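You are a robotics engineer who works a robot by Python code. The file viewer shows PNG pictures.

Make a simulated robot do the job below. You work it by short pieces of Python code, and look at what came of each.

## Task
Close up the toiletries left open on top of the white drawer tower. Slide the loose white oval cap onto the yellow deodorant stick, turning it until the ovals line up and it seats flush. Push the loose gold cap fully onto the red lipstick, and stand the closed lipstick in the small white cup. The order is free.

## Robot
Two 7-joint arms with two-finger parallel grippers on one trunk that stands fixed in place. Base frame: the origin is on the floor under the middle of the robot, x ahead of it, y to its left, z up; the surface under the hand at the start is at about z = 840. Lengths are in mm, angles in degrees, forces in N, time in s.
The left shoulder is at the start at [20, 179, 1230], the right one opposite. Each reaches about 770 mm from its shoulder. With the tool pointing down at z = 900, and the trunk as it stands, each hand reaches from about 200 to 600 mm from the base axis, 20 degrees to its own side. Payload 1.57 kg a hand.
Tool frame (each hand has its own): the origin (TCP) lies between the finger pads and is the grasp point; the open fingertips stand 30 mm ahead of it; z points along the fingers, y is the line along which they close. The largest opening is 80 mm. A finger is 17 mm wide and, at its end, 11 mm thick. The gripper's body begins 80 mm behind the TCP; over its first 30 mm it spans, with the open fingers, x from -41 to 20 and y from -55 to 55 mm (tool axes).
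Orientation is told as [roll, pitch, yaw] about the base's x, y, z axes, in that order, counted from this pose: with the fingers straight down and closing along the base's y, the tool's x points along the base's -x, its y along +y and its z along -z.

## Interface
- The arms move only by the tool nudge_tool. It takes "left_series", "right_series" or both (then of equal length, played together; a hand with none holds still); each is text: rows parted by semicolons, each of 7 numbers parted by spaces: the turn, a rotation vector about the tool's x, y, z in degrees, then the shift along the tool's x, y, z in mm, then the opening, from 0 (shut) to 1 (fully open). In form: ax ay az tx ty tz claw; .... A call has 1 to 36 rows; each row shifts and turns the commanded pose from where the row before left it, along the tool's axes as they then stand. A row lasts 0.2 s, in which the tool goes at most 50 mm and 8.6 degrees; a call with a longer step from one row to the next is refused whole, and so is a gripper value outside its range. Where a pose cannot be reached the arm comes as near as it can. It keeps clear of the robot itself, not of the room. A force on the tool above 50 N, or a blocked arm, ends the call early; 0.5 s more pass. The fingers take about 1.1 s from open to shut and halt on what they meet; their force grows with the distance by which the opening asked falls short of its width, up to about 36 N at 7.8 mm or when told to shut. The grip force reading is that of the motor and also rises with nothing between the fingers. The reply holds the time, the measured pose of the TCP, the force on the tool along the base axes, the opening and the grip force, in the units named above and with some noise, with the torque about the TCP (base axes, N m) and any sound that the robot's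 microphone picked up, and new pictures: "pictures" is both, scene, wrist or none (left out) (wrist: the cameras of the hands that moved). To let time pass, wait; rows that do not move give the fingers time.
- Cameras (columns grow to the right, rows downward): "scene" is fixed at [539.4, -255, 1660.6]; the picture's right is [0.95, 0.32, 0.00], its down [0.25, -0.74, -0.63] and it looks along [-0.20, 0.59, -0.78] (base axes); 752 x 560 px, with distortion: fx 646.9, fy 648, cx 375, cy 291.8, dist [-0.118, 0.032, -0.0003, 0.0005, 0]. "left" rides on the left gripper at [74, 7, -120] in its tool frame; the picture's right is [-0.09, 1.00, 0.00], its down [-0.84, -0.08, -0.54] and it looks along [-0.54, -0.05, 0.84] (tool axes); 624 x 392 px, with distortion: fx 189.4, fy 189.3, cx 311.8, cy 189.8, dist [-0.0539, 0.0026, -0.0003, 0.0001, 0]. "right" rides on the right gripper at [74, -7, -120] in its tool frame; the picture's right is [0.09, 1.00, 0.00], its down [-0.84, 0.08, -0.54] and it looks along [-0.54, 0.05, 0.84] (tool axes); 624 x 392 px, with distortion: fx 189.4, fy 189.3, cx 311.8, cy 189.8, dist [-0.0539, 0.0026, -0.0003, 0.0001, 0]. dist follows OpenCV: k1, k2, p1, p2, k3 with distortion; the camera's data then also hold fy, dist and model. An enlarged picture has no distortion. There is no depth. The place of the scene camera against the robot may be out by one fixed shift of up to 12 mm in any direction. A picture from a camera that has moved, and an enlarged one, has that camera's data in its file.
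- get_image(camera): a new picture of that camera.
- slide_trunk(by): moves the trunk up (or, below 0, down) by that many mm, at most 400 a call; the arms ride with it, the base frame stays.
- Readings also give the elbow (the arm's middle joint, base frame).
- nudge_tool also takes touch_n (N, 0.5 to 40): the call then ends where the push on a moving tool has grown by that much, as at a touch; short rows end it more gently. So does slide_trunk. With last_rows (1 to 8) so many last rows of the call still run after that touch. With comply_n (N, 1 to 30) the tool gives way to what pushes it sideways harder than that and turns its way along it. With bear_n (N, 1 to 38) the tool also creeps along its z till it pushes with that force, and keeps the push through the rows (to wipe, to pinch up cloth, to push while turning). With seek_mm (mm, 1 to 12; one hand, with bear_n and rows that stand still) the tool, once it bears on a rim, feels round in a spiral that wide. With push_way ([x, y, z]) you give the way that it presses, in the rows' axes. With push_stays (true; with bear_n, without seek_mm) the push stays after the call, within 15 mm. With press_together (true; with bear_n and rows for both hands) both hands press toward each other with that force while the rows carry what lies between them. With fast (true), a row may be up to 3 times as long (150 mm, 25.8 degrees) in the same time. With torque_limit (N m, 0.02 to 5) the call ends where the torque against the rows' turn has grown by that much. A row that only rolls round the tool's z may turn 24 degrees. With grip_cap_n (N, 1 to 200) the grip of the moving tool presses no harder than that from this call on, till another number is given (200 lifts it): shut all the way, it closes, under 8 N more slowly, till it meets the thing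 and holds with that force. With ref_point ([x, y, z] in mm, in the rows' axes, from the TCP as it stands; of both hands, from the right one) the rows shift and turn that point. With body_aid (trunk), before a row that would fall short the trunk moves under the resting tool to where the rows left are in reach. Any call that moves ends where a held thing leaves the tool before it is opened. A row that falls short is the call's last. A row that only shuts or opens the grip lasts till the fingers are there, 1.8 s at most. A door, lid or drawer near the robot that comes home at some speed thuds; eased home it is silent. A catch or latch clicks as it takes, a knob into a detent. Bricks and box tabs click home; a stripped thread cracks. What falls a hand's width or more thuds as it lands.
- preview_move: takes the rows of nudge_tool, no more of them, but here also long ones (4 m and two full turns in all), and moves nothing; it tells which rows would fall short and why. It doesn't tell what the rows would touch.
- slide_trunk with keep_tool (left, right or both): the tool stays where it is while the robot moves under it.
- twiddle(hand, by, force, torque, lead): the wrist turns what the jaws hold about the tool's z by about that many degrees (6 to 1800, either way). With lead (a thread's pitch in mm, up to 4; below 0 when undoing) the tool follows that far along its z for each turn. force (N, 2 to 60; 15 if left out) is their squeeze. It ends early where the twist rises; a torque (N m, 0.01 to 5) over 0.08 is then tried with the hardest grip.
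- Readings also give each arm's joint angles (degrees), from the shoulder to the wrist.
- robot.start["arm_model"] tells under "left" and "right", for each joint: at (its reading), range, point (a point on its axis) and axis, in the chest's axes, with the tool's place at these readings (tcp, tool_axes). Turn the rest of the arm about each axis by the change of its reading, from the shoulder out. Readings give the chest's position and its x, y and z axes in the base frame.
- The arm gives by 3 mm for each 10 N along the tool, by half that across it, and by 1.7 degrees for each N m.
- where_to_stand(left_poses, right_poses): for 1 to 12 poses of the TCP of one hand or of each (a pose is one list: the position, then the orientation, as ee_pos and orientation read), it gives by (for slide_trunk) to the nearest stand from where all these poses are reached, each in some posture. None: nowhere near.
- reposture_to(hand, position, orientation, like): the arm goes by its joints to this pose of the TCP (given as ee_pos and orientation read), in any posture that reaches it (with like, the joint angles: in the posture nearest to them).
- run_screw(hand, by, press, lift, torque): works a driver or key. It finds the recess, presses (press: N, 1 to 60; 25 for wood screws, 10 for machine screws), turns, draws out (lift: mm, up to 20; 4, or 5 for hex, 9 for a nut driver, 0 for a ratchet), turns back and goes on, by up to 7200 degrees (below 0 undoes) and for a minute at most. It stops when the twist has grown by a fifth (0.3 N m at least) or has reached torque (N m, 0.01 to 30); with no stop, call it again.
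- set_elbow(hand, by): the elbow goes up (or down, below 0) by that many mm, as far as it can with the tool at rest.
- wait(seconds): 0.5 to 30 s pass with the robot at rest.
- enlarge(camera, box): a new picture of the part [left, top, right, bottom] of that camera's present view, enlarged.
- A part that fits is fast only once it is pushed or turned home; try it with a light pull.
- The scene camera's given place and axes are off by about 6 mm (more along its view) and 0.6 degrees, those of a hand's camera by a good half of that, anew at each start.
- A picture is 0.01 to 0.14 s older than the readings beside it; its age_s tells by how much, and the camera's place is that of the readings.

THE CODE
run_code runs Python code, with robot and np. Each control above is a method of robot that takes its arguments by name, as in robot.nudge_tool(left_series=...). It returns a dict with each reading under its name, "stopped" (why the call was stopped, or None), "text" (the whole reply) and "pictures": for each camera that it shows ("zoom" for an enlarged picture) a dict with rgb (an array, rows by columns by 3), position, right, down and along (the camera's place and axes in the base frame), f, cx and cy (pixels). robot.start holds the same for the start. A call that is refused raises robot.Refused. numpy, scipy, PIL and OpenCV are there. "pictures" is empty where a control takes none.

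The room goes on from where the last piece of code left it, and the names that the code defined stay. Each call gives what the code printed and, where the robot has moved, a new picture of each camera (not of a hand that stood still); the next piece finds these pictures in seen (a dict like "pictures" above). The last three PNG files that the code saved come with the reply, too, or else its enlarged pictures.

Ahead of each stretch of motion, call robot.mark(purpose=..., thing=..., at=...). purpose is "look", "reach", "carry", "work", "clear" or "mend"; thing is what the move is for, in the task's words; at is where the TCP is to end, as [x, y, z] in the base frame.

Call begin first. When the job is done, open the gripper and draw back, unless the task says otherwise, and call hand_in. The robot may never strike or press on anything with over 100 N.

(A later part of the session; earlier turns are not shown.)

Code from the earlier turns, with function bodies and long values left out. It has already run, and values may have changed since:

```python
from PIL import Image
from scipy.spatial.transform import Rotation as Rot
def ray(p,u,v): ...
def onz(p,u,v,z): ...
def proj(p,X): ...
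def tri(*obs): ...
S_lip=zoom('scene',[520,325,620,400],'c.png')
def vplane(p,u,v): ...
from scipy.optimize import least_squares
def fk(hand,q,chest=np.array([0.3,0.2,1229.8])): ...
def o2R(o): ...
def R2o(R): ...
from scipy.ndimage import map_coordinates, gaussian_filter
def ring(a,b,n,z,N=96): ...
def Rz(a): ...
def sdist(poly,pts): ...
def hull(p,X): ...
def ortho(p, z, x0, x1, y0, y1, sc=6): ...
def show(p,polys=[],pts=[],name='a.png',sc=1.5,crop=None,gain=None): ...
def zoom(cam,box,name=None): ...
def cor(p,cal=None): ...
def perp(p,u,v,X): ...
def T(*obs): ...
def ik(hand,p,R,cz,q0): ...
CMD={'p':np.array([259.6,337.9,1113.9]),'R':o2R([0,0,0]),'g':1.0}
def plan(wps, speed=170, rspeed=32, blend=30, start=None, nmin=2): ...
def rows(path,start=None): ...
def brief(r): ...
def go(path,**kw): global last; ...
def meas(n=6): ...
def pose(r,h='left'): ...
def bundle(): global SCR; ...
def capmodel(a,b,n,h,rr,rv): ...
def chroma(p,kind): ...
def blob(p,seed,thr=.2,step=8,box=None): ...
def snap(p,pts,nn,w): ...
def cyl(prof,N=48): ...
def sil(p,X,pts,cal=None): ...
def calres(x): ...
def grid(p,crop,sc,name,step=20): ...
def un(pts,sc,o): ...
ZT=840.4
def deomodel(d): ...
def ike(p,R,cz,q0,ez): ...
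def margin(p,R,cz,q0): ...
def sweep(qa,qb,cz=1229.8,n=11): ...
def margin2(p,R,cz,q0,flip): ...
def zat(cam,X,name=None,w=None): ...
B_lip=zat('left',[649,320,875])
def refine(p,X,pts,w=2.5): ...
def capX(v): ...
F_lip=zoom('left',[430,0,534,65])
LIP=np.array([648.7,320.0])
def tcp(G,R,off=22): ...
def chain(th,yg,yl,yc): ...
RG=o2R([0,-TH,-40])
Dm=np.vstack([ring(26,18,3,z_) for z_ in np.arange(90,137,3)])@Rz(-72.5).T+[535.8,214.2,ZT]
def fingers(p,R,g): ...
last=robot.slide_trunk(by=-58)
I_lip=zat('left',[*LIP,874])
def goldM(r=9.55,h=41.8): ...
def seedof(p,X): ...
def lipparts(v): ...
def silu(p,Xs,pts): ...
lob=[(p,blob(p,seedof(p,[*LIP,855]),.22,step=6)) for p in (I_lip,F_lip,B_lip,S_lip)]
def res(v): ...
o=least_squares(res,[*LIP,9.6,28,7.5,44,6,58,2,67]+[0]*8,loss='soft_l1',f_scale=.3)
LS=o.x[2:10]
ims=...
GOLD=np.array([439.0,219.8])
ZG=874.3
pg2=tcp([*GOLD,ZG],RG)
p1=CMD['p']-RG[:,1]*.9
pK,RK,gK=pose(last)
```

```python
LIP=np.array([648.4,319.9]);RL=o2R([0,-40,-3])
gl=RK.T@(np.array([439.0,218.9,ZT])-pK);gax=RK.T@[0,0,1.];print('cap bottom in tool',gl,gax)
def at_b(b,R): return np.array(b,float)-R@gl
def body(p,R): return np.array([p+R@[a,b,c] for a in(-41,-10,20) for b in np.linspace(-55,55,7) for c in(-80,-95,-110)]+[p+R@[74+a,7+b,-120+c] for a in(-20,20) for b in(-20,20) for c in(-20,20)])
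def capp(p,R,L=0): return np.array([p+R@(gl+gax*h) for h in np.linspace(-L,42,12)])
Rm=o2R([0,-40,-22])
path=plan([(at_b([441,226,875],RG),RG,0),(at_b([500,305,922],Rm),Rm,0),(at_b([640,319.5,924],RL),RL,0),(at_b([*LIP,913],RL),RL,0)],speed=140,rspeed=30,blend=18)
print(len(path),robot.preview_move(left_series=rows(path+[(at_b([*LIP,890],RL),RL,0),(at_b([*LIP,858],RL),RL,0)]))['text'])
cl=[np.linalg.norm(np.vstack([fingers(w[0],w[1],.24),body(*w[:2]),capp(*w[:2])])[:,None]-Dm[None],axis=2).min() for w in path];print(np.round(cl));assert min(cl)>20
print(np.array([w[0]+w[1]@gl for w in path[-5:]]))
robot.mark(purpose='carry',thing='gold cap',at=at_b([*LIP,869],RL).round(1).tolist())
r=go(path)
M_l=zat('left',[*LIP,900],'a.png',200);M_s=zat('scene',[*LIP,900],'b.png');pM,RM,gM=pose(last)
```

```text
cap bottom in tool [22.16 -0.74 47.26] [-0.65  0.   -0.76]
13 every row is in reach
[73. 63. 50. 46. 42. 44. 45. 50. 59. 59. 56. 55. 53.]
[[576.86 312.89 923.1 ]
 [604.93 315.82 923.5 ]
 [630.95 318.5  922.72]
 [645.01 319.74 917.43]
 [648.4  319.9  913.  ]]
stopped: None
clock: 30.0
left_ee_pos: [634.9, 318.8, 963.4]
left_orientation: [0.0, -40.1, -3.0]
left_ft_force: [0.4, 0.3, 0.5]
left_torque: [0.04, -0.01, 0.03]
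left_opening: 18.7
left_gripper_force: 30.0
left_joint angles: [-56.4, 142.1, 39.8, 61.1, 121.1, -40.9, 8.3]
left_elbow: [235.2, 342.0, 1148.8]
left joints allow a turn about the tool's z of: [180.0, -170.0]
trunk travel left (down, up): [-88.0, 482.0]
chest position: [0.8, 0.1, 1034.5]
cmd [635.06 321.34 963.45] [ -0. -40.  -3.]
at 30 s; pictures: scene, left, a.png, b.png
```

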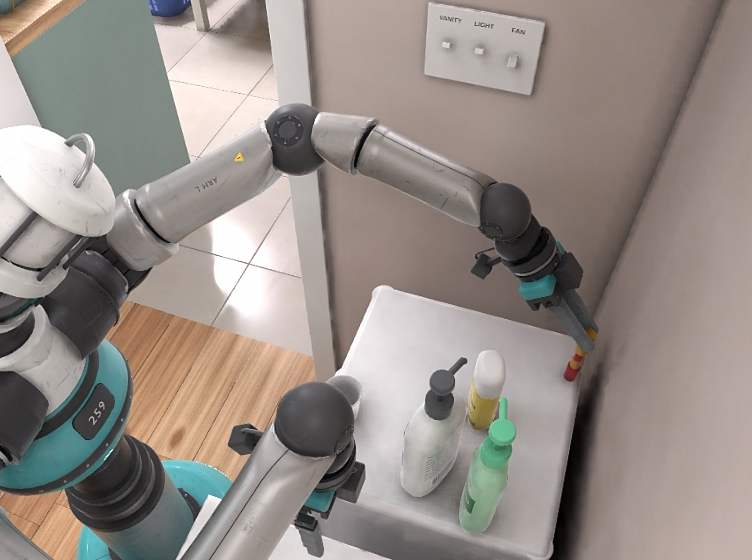

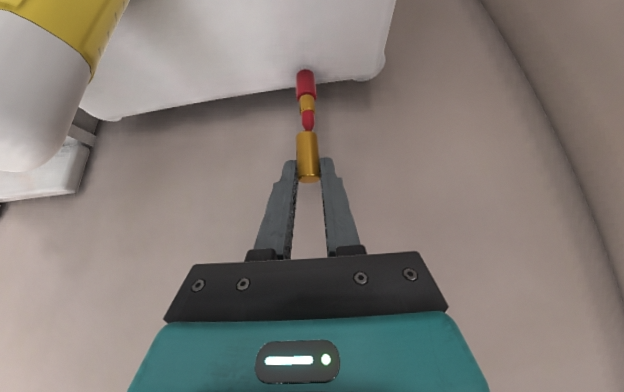

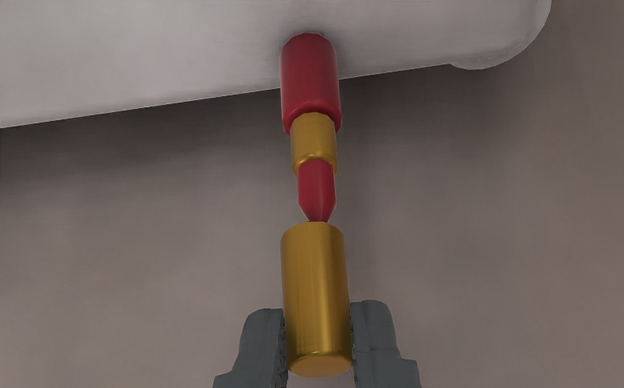

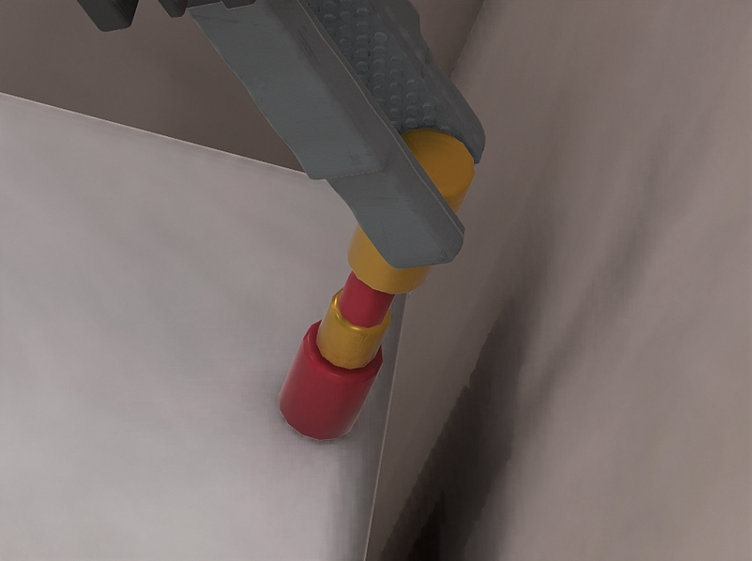

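```python
def goldX(v): return goldM(9.62,41.8)@Rot.from_euler('xy',v[3:5],degrees=True).as_matrix().T+v[:3]
def samp(H,step):
    Hc=np.vstack([H,H[:1]]);d=np.r_[0,np.cumsum(np.linalg.norm(np.diff(Hc,axis=0),axis=1))];t=np.arange(0,d[-1],step)
    f=lambda t:np.stack([np.interp(t%d[-1],d,Hc[:,k]) for k in range(2)],1)
    P=f(t);T_=f(t+2)-f(t-2);n=np.stack([T_[:,1],-T_[:,0]],1);n/=np.linalg.norm(n,axis=1)[:,None];n*=np.sign(((P-H.mean(0))*n).sum(1))[:,None]
    return P,n
def cls(c):
    r,g,b=c+3
    if (r-b)/(r+b)>.2 and (g-b)/(r-b+1e-6)>.35 and r-b>30: return 'g'
    if (r-g)/(r+g)>.22 and (g-b)/(r-b+1e-6)<.15: return 'r'
    return 'o'
def edges(p,X,kind,w=7,step=5,of=np.zeros(2),outs='o'):
    P,n=samp(hull(cor(p),X)-of,step);Q=snap(p,P,n,w);im=gaussian_filter(p['rgb'].astype(float),(.8,.8,0));keep=[]
    def col(a): return np.array([map_coordinates(im[...,k],[[a[1]],[a[0]]],order=1,mode='nearest')[0] for k in range(3)])
    for q,m in zip(Q,n):
        co=col(q+3.5*m)
        if cls(col(q-4*m))==kind and cls(co) in outs and co[0]>co[2]-2 and 4<q[1]<im.shape[0]-4: keep.append(q)
    return np.array(keep).reshape(-1,2)
def relfit(views,v0,lip0,parts=(0,1,2),name='a.png'):
    x=np.r_[v0,lip0,0,0,0,0];LPs=lipparts(LS)
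    ci=lambda p:7+2*(p['cam']=='scene')
    for w in (8,4,3):
        ob=[]
        for p in views:
            of=x[ci(p):ci(p)+2]
            ob.append((p,-1,edges(p,goldX(x[:5]),'g',w,of=of,outs='or')))
            for k in parts: ob.append((p,k,edges(p,LPs[k]+[x[5],x[6],ZT],'rgr'[k],w,of=of)))
        ob=[a for a in ob if len(a[2])]
        def res(x): return np.concatenate([sil(p,goldX(x[:5]) if k<0 else LPs[k]+[x[5],x[6],ZT],q+x[ci(p):ci(p)+2]) for p,k,q in ob]+[x[7:]*.1])
        o=least_squares(res,x,loss='cauchy',f_scale=.25);x=o.x
    print('cap',x[:5],'lip',x[5:7],'offs',x[7:],'cap-lip',x[:2]-x[5:7],'med',np.median(np.abs(o.fun)).round(2))
    ims=[]
    for p in views:
        c=proj(cor(p),[x[5],x[6],x[2]-5])[0].astype(int);H_=p['rgb'].shape[0];t=int(np.clip(c[1]-194,0,H_-388));l=int(max(0,c[0]-110))
        ims.append(show(p,[hull(cor(p),X)-x[ci(p):ci(p)+2] for X in [goldX(x[:5])]+[LPs[k]+[x[5],x[6],ZT] for k in parts]],np.vstack([q for pp,k,q in ob if pp is p]),None,2,crop=[l,t,l+220,t+388]))
    Image.fromarray(np.hstack(ims)).save(name)
    return x
M_l1=zat('left',[*LIP,879]);M_l2=zat('left',[*LIP,932])
print('by arm',pM+RM@gl)
xM=relfit([M_l1,M_l2,M_s],np.r_[pM+RM@gl,0,0],LIP)
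```

```text
by arm [648.33 317.36 912.98]
cap [650.41 318.67 911.72  -0.47   0.18] lip [649.85 321.08] offs [ 0.08 -3.73  5.58 -3.66] cap-lip [ 0.56 -2.4 ] med 0.09
at 30 s; pictures: a.png
```

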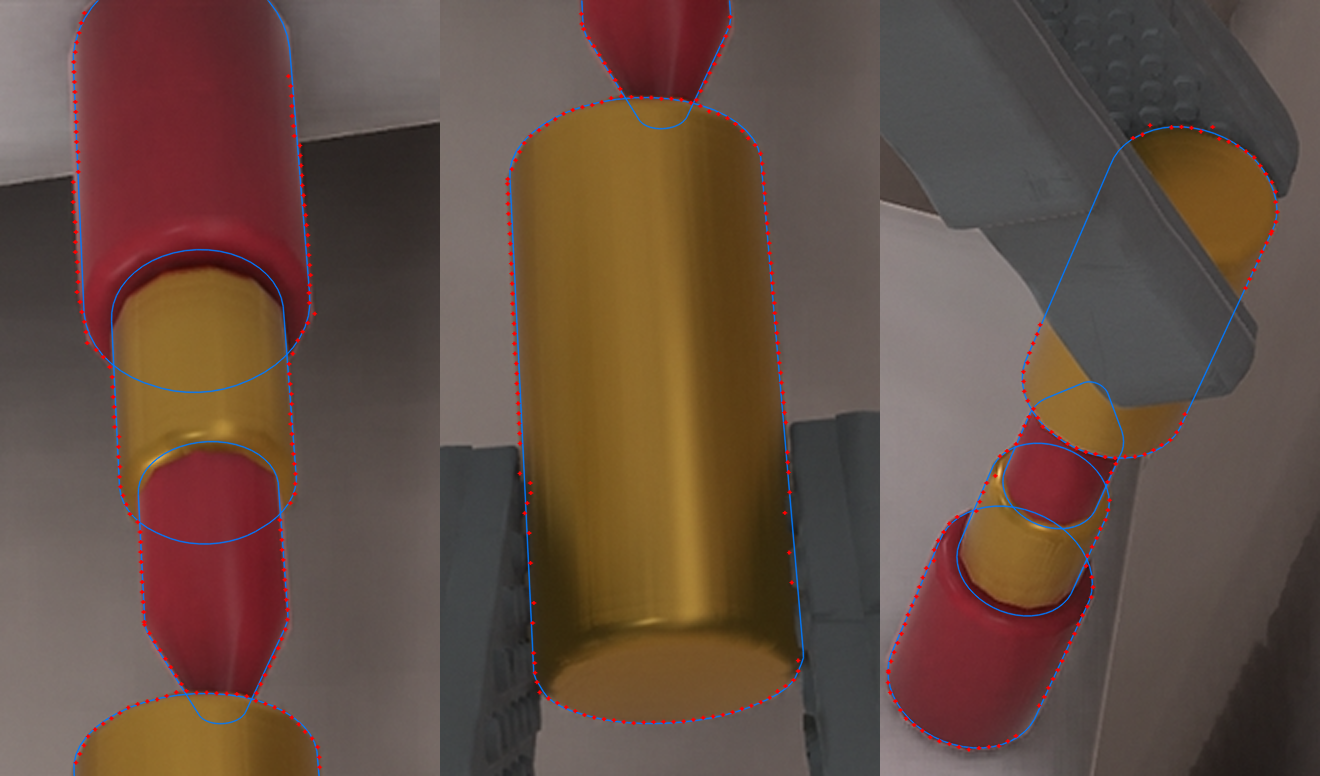

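```python
robot.mark(purpose='work',thing='gold cap onto the red lipstick',at=at_b([*LIP,869],RL).round(1).tolist())
p0=CMD['p'].copy();sh=np.array([-.5,2.0,0])
r=go([(p0+sh*a+[0,0,-d],RL,0) for a,d in ((.6,1.5),(1,4),(1,7.5),(1,10))],touch_n=2.5)
def look(prev,pprev,parts=(0,1,2),name='a.png'):
    p,R,_=pose(last);v=prev[:5].copy();v[:3]+=p-pprev
    vs=[zat('left',[*LIP,872]),zat('left',[*LIP,v[2]+18]),zat('scene',[*LIP,890])]
    return relfit(vs,v,prev[5:7],parts,name),p,vs
xN,pN,vN=look(xM,pM)
```

```text
stopped: None
clock: 31.2
left_ee_pos: [634.7, 322.4, 953.3]
left_orientation: [0.0, -40.1, -3.0]
left_ft_force: [0.1, 0.1, 0.4]
left_torque: [0.01, -0.02, -0.01]
left_opening: 18.7
left_gripper_force: 30.3
left_joint angles: [-56.9, 141.4, 39.3, 62.2, 120.4, -39.6, 8.7]
left_elbow: [229.6, 350.3, 1147.7]
left joints allow a turn about the tool's z of: [180.0, -170.0]
trunk travel left (down, up): [-88.0, 482.0]
chest position: [0.9, 0.1, 1034.5]
cmd [634.56 323.34 953.45] [  0. -40.  -3.]
cap [649.51 321.64 901.76  -0.65  -0.02] lip [650.59 320.82] offs [ 0.3   3.76  8.4  -2.13] cap-lip [-1.08  0.82] med 0.1
at 31 s; pictures: scene, left, a.png
```

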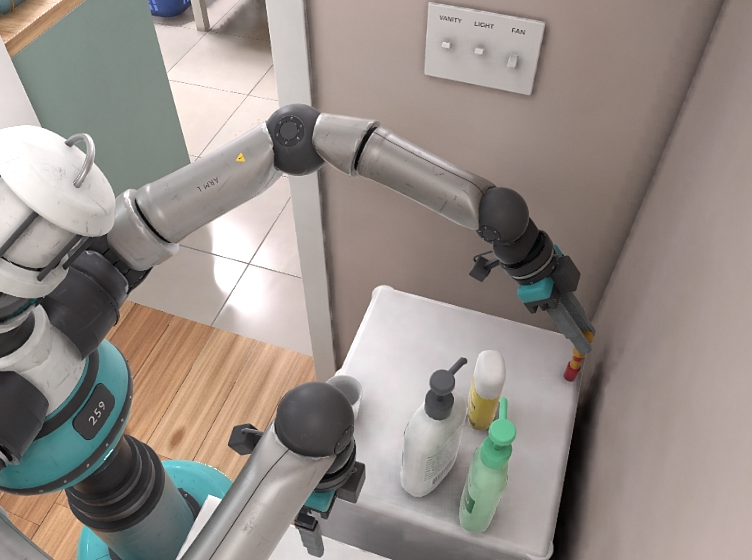

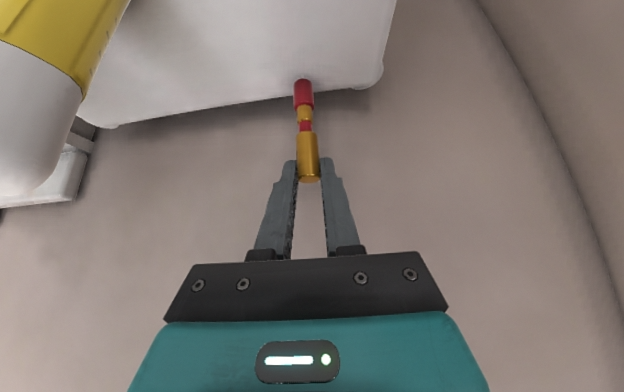

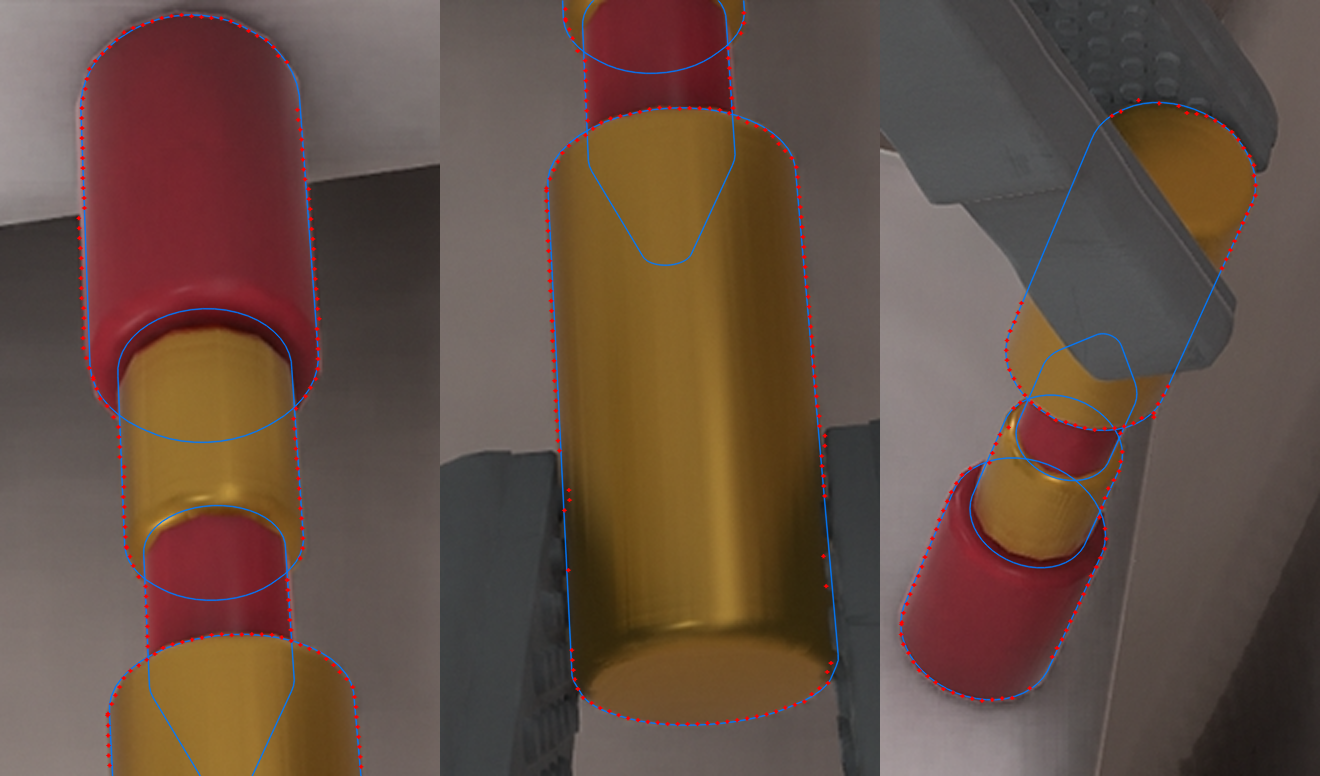

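```python
p0=CMD['p'].copy();sh=np.array([.7,-.7,0])
r=go([(p0+sh*a+[0,0,-d],RL,0) for a,d in ((.6,1.5),(1,4),(1,7),(1,10),(1,12.5))],touch_n=2.5)
xO,pO,vO=look(xN,pN,(0,1))
```

```text
stopped: None
clock: 32.7
left_ee_pos: [635.4, 320.9, 941.5]
left_orientation: [0.0, -40.1, -3.0]
left_ft_force: [0.6, 0.8, -0.5]
left_torque: [-0.02, 0.01, 0.01]
left_opening: 18.7
left_gripper_force: 29.8
left_joint angles: [-58.0, 141.4, 38.9, 62.9, 119.8, -37.9, 9.5]
left_elbow: [235.9, 348.5, 1142.1]
left joints allow a turn about the tool's z of: [180.0, -170.0]
trunk travel left (down, up): [-88.0, 482.0]
chest position: [0.8, 0.1, 1034.5]
cmd [635.26 322.64 940.95] [  0. -40.  -3.]
cap [649.43 320.05 889.47  -0.6   -0.  ] lip [649.74 320.66] offs [-0.74  7.76  4.83 -2.58] cap-lip [-0.31 -0.62] med 0.12
at 33 s; pictures: scene, left, a.png
```

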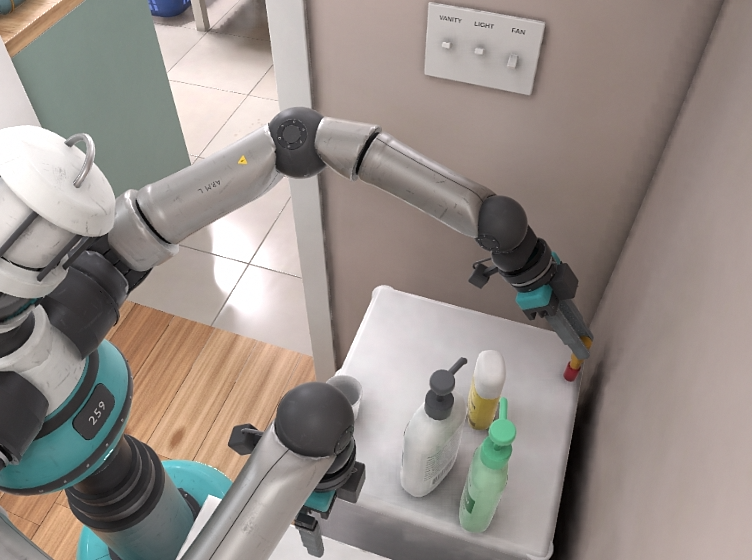

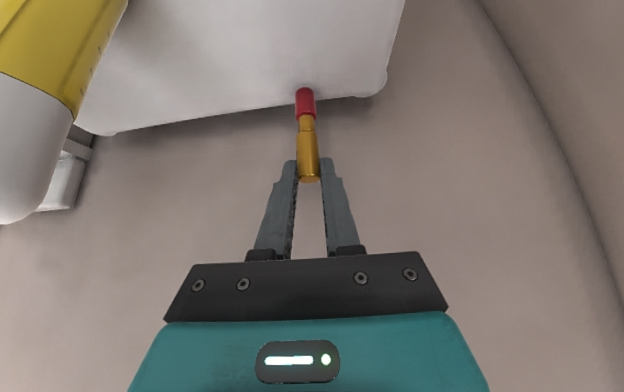

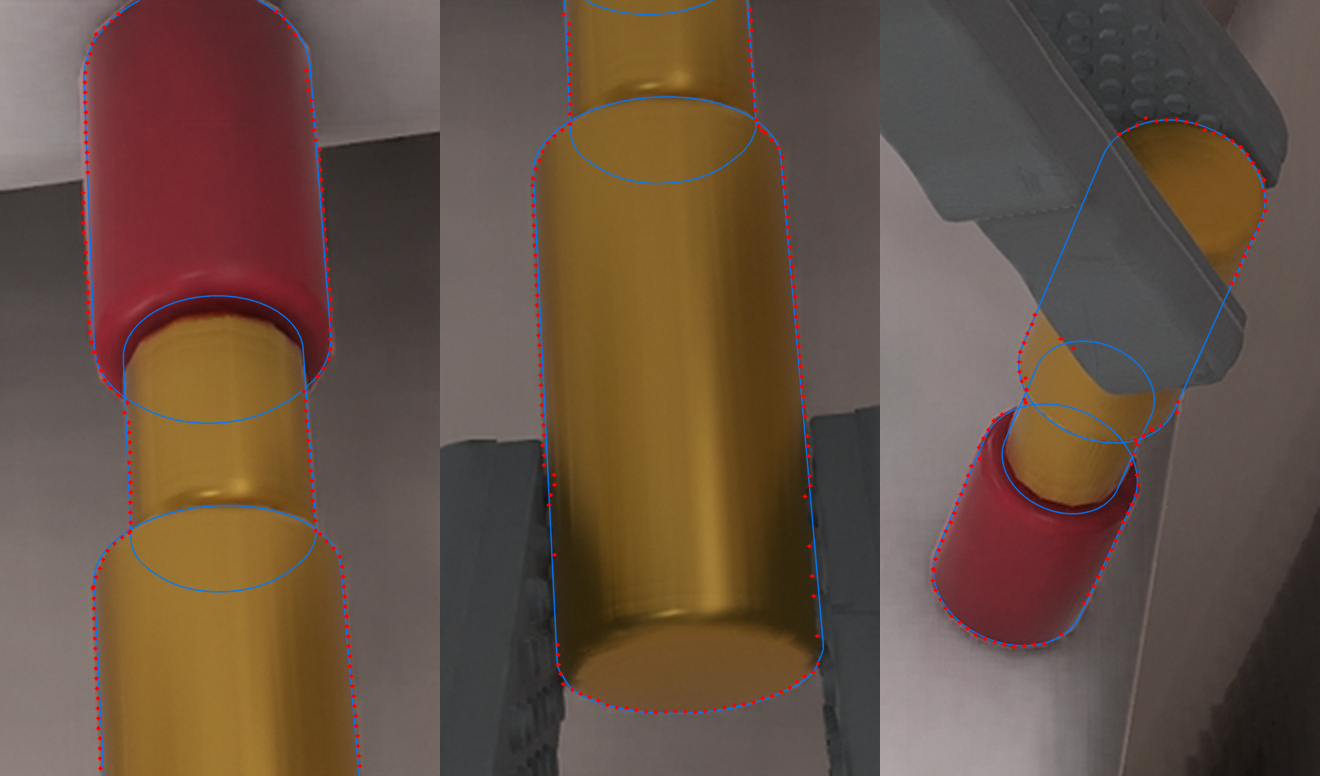

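```python
p0=CMD['p'].copy();sh=np.array([.15,.3,0])
ds=[1,2,3,4,5.5,7.5,10,12.5,14.5,16,17.3,18.4,19.4,20.3,21.2,22,22.8]
r=go([(p0+sh+[0,0,-d],RL,0) for d in ds],touch_n=3)
if r['stopped']: CMD['p']=np.r_[(p0+sh)[:2],r['left_ee_pos'][2]-.3]
xP,pP,vP=look(xO,pO,(0,))
Image.fromarray(vP[0]['rgb']).save('b.png');Image.fromarray(vP[2]['rgb']).save('c.png')
```

```text
stopped: stopped in row 6 (left hand): the force on the tool changed by as much as was asked; the commanded pose now lies on the row's line, as far along as the tool got
clock: 34.5
left_ee_pos: [635.0, 323.4, 939.6]
left_orientation: [-0.1, -40.5, -2.8]
left_ft_force: [0.0, -0.8, 1.0]
left_torque: [-0.01, 0.02, -0.01]
left_opening: 18.7
left_gripper_force: 30.3
left_joint angles: [-58.1, 140.9, 38.8, 63.3, 119.5, -37.2, 9.5]
left_elbow: [230.0, 347.5, 1140.6]
left joints allow a turn about the tool's z of: [180.0, -170.0]
trunk travel left (down, up): [-88.0, 482.0]
chest position: [0.7, 0.1, 1034.5]
stopped in row 6 (left hand): the force on the tool changed by as much as was asked; the commanded pose now lies on the row's line, as far along as the tool got
cmd [635.41 322.94 918.15] [  0. -40.  -3.]
cap [649.4  320.99 887.47  -0.84  -0.45] lip [649.71 319.86] offs [-1.28  2.55  3.77  0.23] cap-lip [-0.3   1.13] med 0.11
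at 34 s; pictures: scene, a.png, b.png, c.png
```

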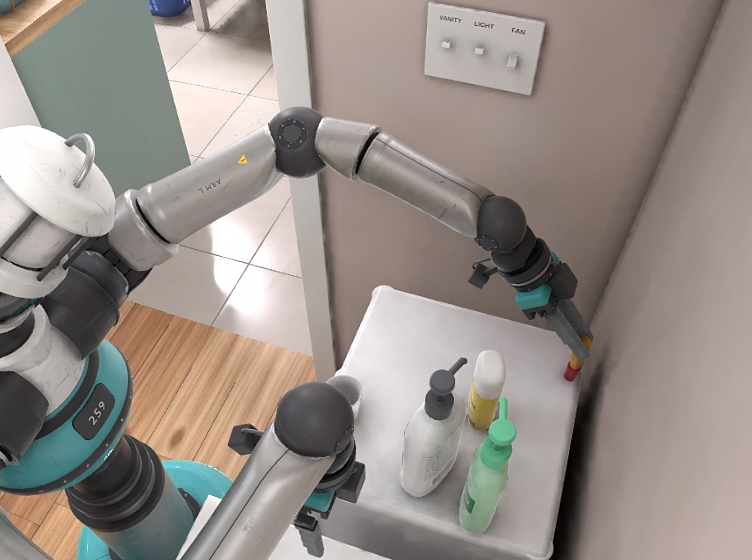

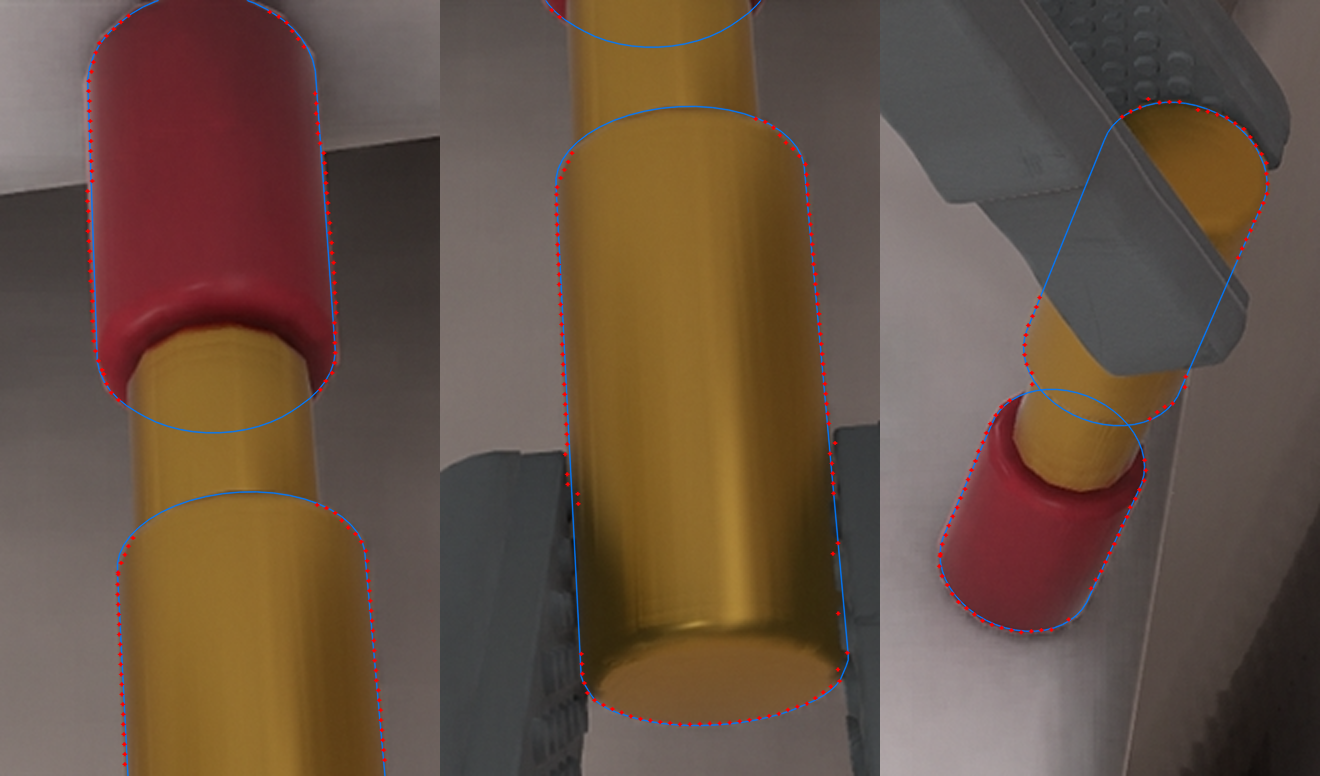

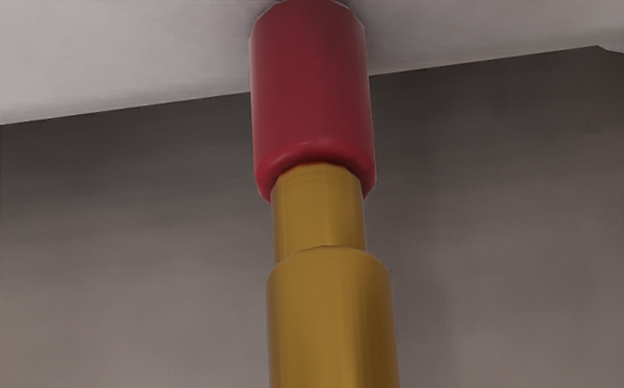

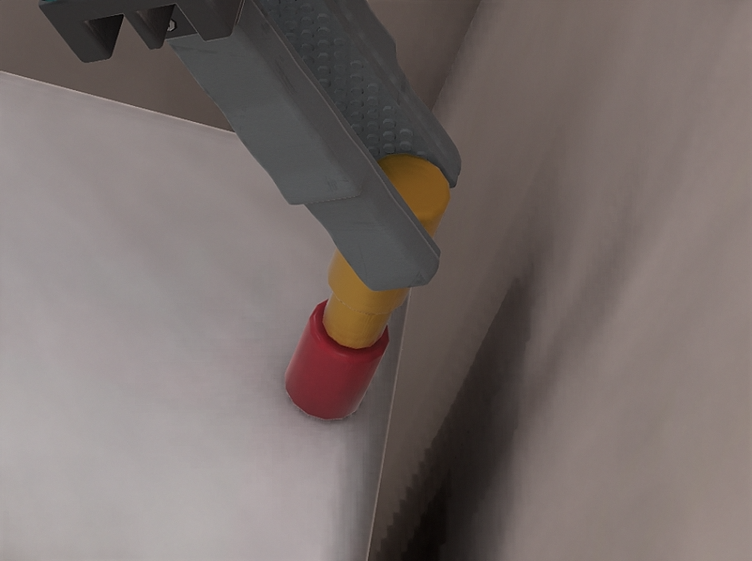

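```python
p0=CMD['p'].copy()
r=go([(p0+[0,-.3,1.0],RL,0),(p0+[.1,-.8,1.2],RL,0)])
xQ,pQ,vQ=look(xP,pP,(0,1))
```

```text
stopped: None
clock: 35.0
left_ee_pos: [636.2, 322.7, 939.3]
left_orientation: [-0.5, -40.0, -2.8]
left_ft_force: [-0.3, 0.8, -0.2]
left_torque: [0.0, 0.01, 0.01]
left_opening: 18.7
left_gripper_force: 29.9
left_joint angles: [-58.3, 141.2, 39.3, 62.5, 120.1, -38.1, 9.0]
left_elbow: [236.6, 350.2, 1141.2]
left joints allow a turn about the tool's z of: [180.0, -170.0]
trunk travel left (down, up): [-88.0, 482.0]
chest position: [0.8, -0.0, 1034.5]
cmd [635.51 322.14 940.5 ] [  0. -40.  -3.]
cap [649.66 319.65 888.63  -0.73  -0.03] lip [650.24 319.61] offs [-1.36 -0.69  6.03  1.57] cap-lip [-0.57  0.04] med 0.12
at 35 s; pictures: scene, a.png
```

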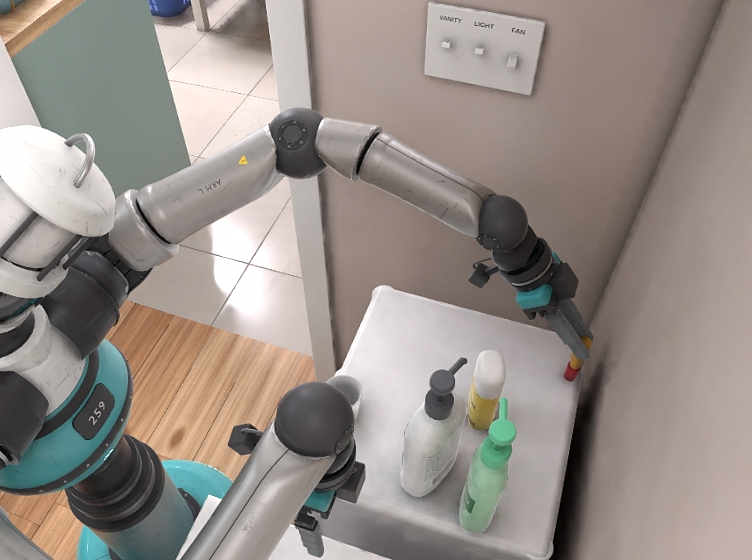

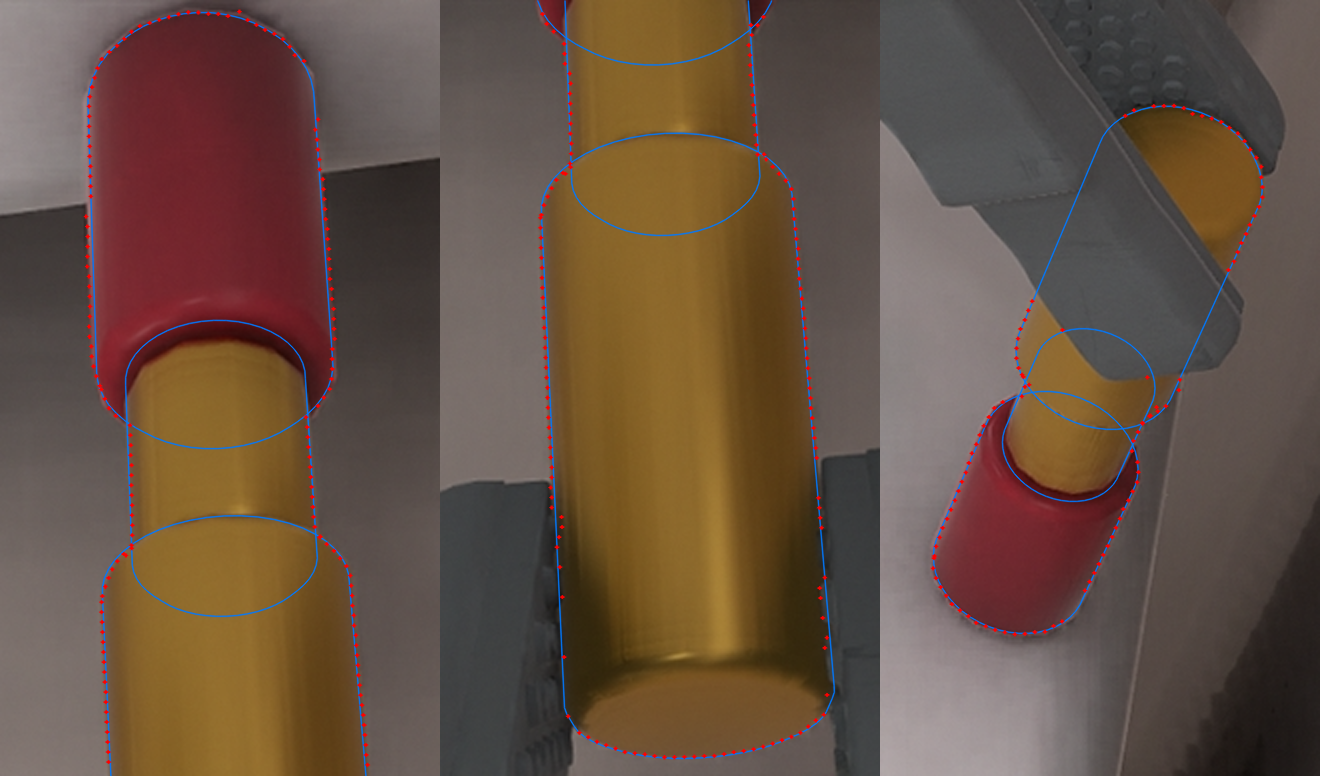

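```python
p0=CMD['p'].copy();sh=np.array([.3,-.1,0])
ds=[1,2,3,4.5,6.5,9,11.5,13.5,15,16.3,17.4,18.4,19.3,20.2,21,21.8]
r=go([(p0+sh+[0,0,-d],RL,0) for d in ds],touch_n=3)
if r['stopped']: CMD['p']=np.r_[(p0+sh)[:2],r['left_ee_pos'][2]-.3]
xR,pR,vR=look(xQ,pQ,(0,))
Image.fromarray(vR[0]['rgb']).save('b.png');Image.fromarray(vR[2]['rgb']).save('c.png')
```

```text
stopped: stopped in row 15 (left hand): the force on the tool changed by as much as was asked; the commanded pose now lies on the row's line, as far along as the tool got
clock: 38.4
left_ee_pos: [635.4, 321.6, 922.7]
left_orientation: [-0.4, -40.1, -2.7]
left_ft_force: [0.3, -0.8, 0.8]
left_torque: [-0.04, -0.04, 0.02]
left_opening: 18.1
left_gripper_force: 30.0
left_joint angles: [-59.6, 140.8, 38.6, 63.7, 119.1, -35.7, 10.1]
left_elbow: [238.0, 348.1, 1136.0]
left joints allow a turn about the tool's z of: [180.0, -170.0]
trunk travel left (down, up): [-88.0, 482.0]
chest position: [0.7, -0.0, 1034.5]
stopped in row 15 (left hand): the force on the tool changed by as much as was asked; the commanded pose now lies on the row's line, as far along as the tool got
cmd [635.81 322.04 918.7 ] [  0. -40.  -3.]
cap [649.04 321.21 872.07  -0.56   0.06] lip [649.38 320.95] offs [-0.46  4.96  6.02 -3.93] cap-lip [-0.34  0.26] med 0.1
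at 38 s; pictures: scene, left, a.png, b.png, c.png
```

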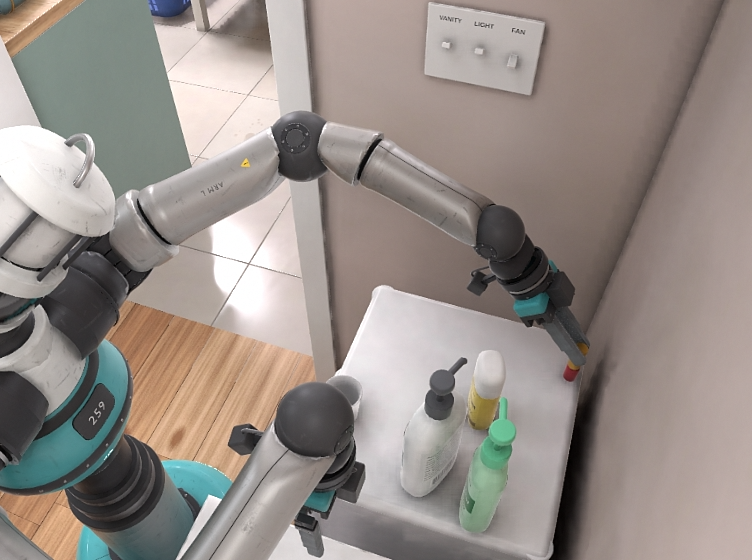

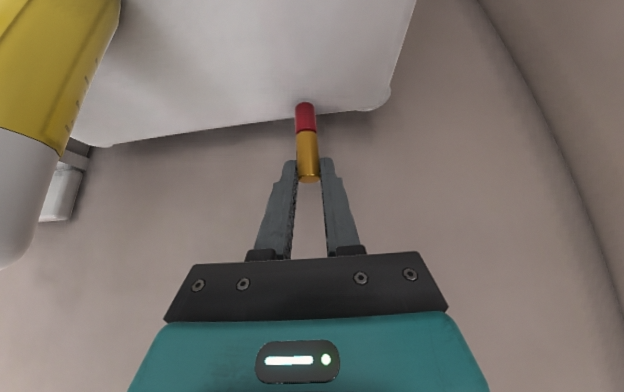

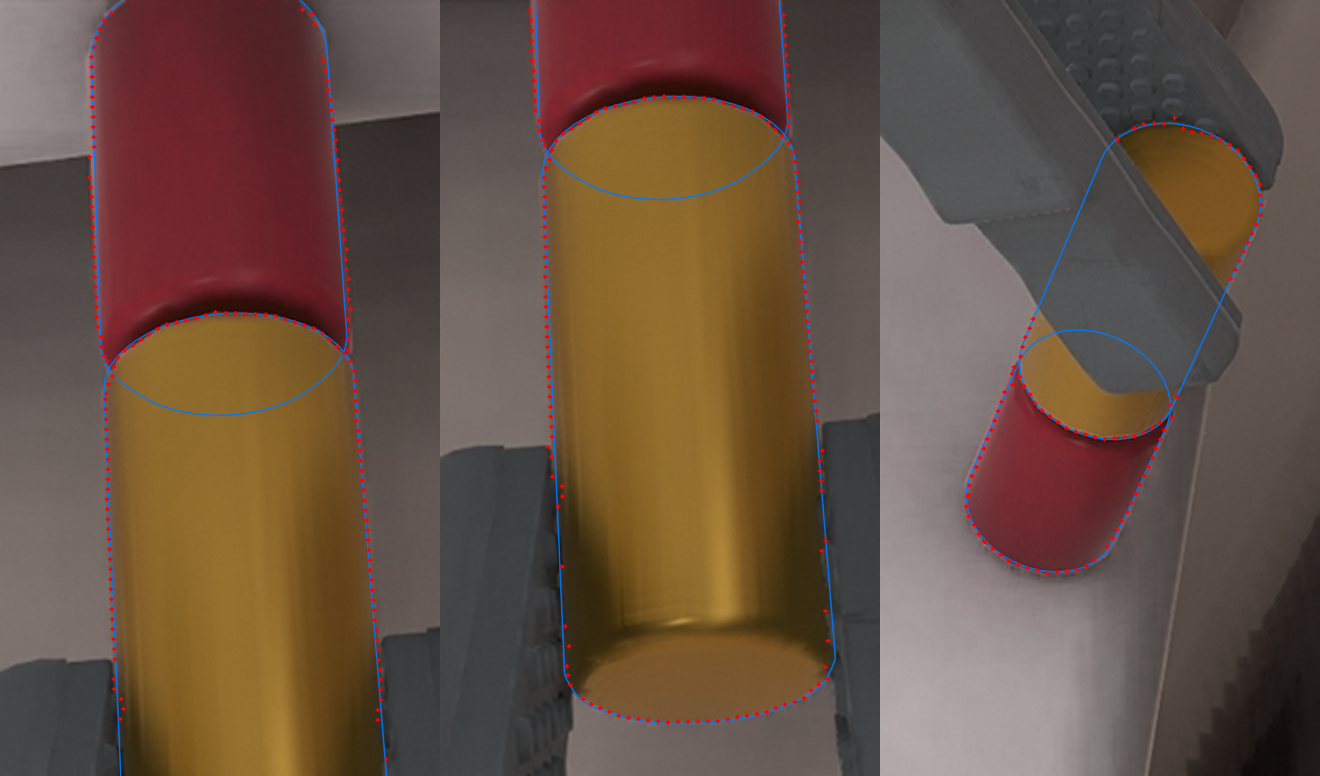

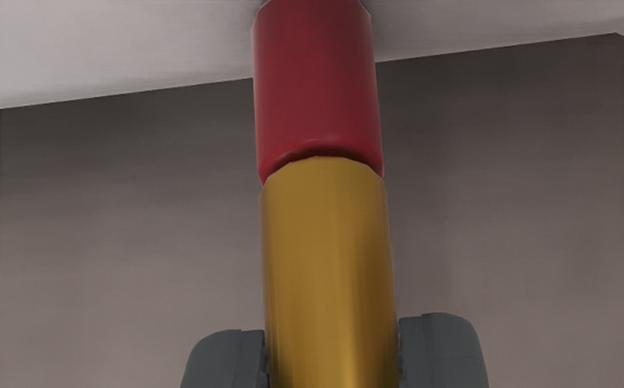

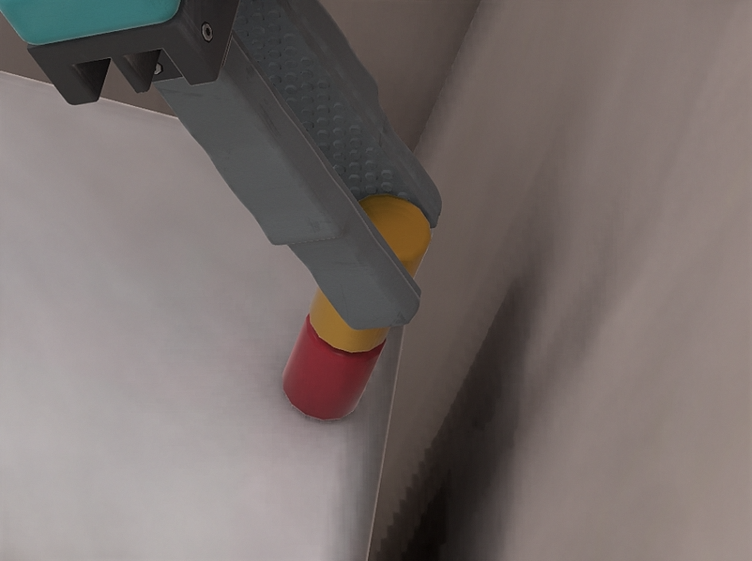

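```python
p0=CMD['p'].copy();pseat=p0.copy()
r=go([(p0+[.04*d,0,-d],RL,0) for d in np.arange(1,10)*.9],touch_n=15)
xS,pS,vS=look(xR,pR,(0,))
Image.fromarray(vS[0]['rgb']).save('b.png');Image.fromarray(vS[2]['rgb']).save('c.png')
```

```text
stopped: None
clock: 40.6
left_ee_pos: [636.4, 321.2, 920.7]
left_orientation: [-0.2, -40.7, -2.8]
left_ft_force: [-1.2, -0.1, 9.5]
left_torque: [0.02, -0.04, -0.03]
left_opening: 18.1
left_gripper_force: 29.7
left_joint angles: [-59.8, 140.9, 38.3, 64.0, 118.5, -34.5, 10.8]
left_elbow: [235.7, 349.8, 1136.6]
left joints allow a turn about the tool's z of: [180.0, -170.0]
trunk travel left (down, up): [-88.0, 482.0]
chest position: [-1.0, -0.2, 1035.4]
heard: snap
cmd [636.13 322.04 914.3 ] [  0. -40.  -3.]
cap [650.28 319.72 870.93  -0.55  -0.6 ] lip [650.   319.67] offs [-0.62  0.25  5.34 -1.4 ] cap-lip [0.28 0.05] med 0.08
at 41 s; pictures: scene, a.png, b.png, c.png
```

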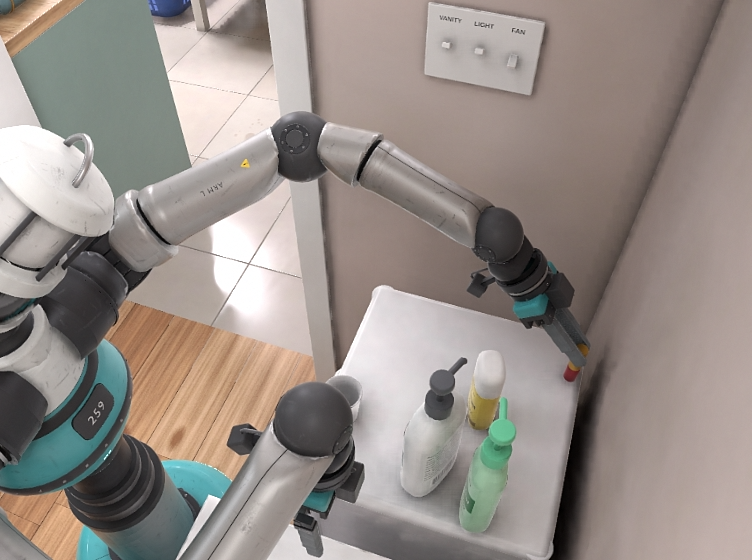

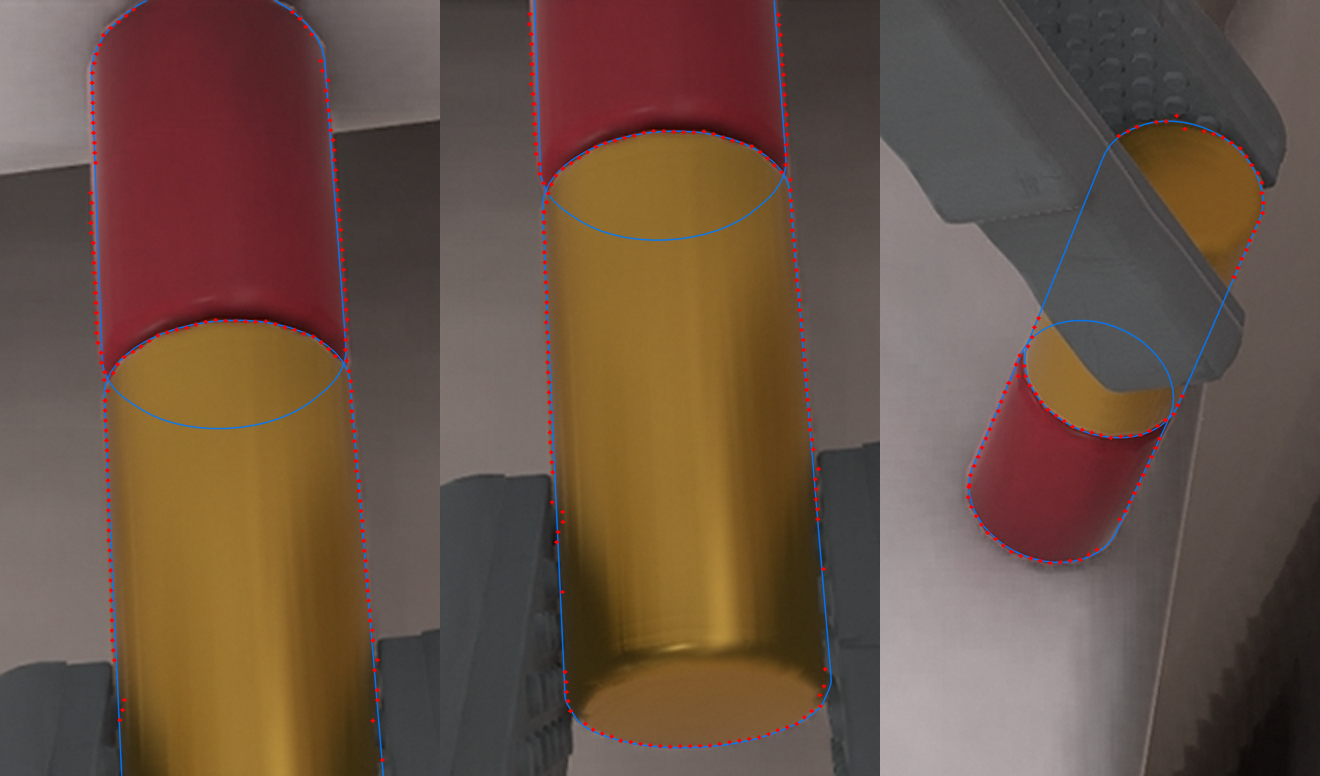

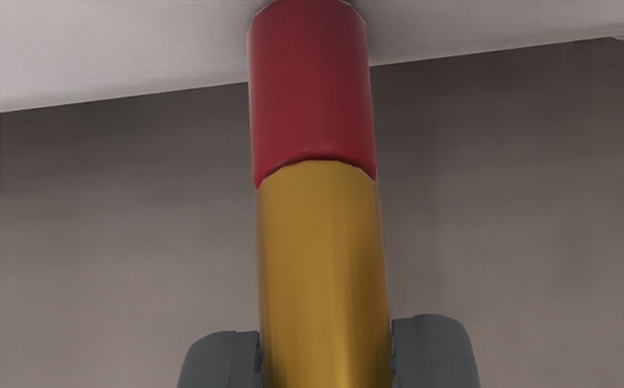

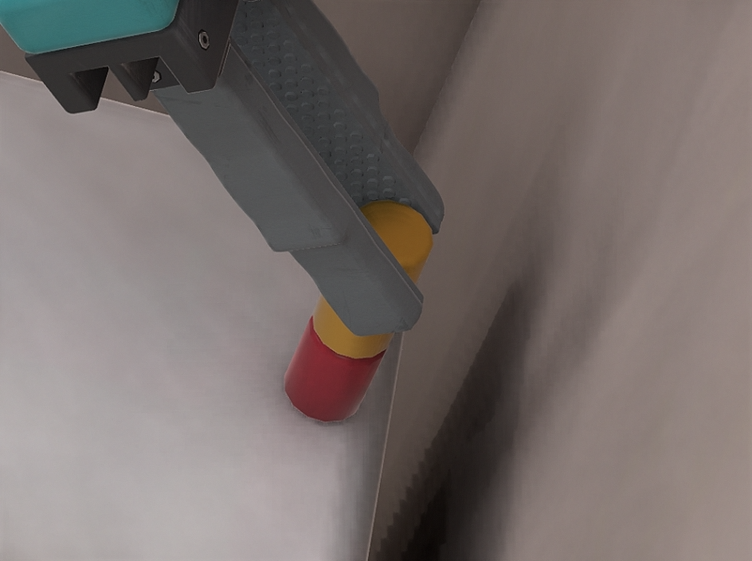

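```python
robot.mark(purpose='work',thing='gold cap: light pull check',at=[635.8,322,931])
r=go([(np.r_[pseat[:2],z_],RL,0) for z_ in (917,920.5,924,928,931)])
U_l=zat('left',[*LIP,880],'a.png',150);U_s=zat('scene',[*LIP,885],'b.png')
```

```text
stopped: None
clock: 42.0
left_ee_pos: [636.1, 322.5, 929.2]
left_orientation: [0.1, -40.0, -3.0]
left_ft_force: [0.2, 0.0, -0.4]
left_torque: [-0.04, 0.0, 0.01]
left_opening: 18.1
left_gripper_force: 29.9
left_joint angles: [-59.3, 141.2, 39.0, 62.9, 119.1, -36.9, 9.8]
left_elbow: [234.8, 347.2, 1135.9]
left joints allow a turn about the tool's z of: [180.0, -170.0]
trunk travel left (down, up): [-88.0, 482.0]
chest position: [-0.7, 0.3, 1035.4]
cmd [635.81 322.04 931.  ] [  0. -40.  -3.]
at 42 s; pictures: scene, left, a.png, b.png
```

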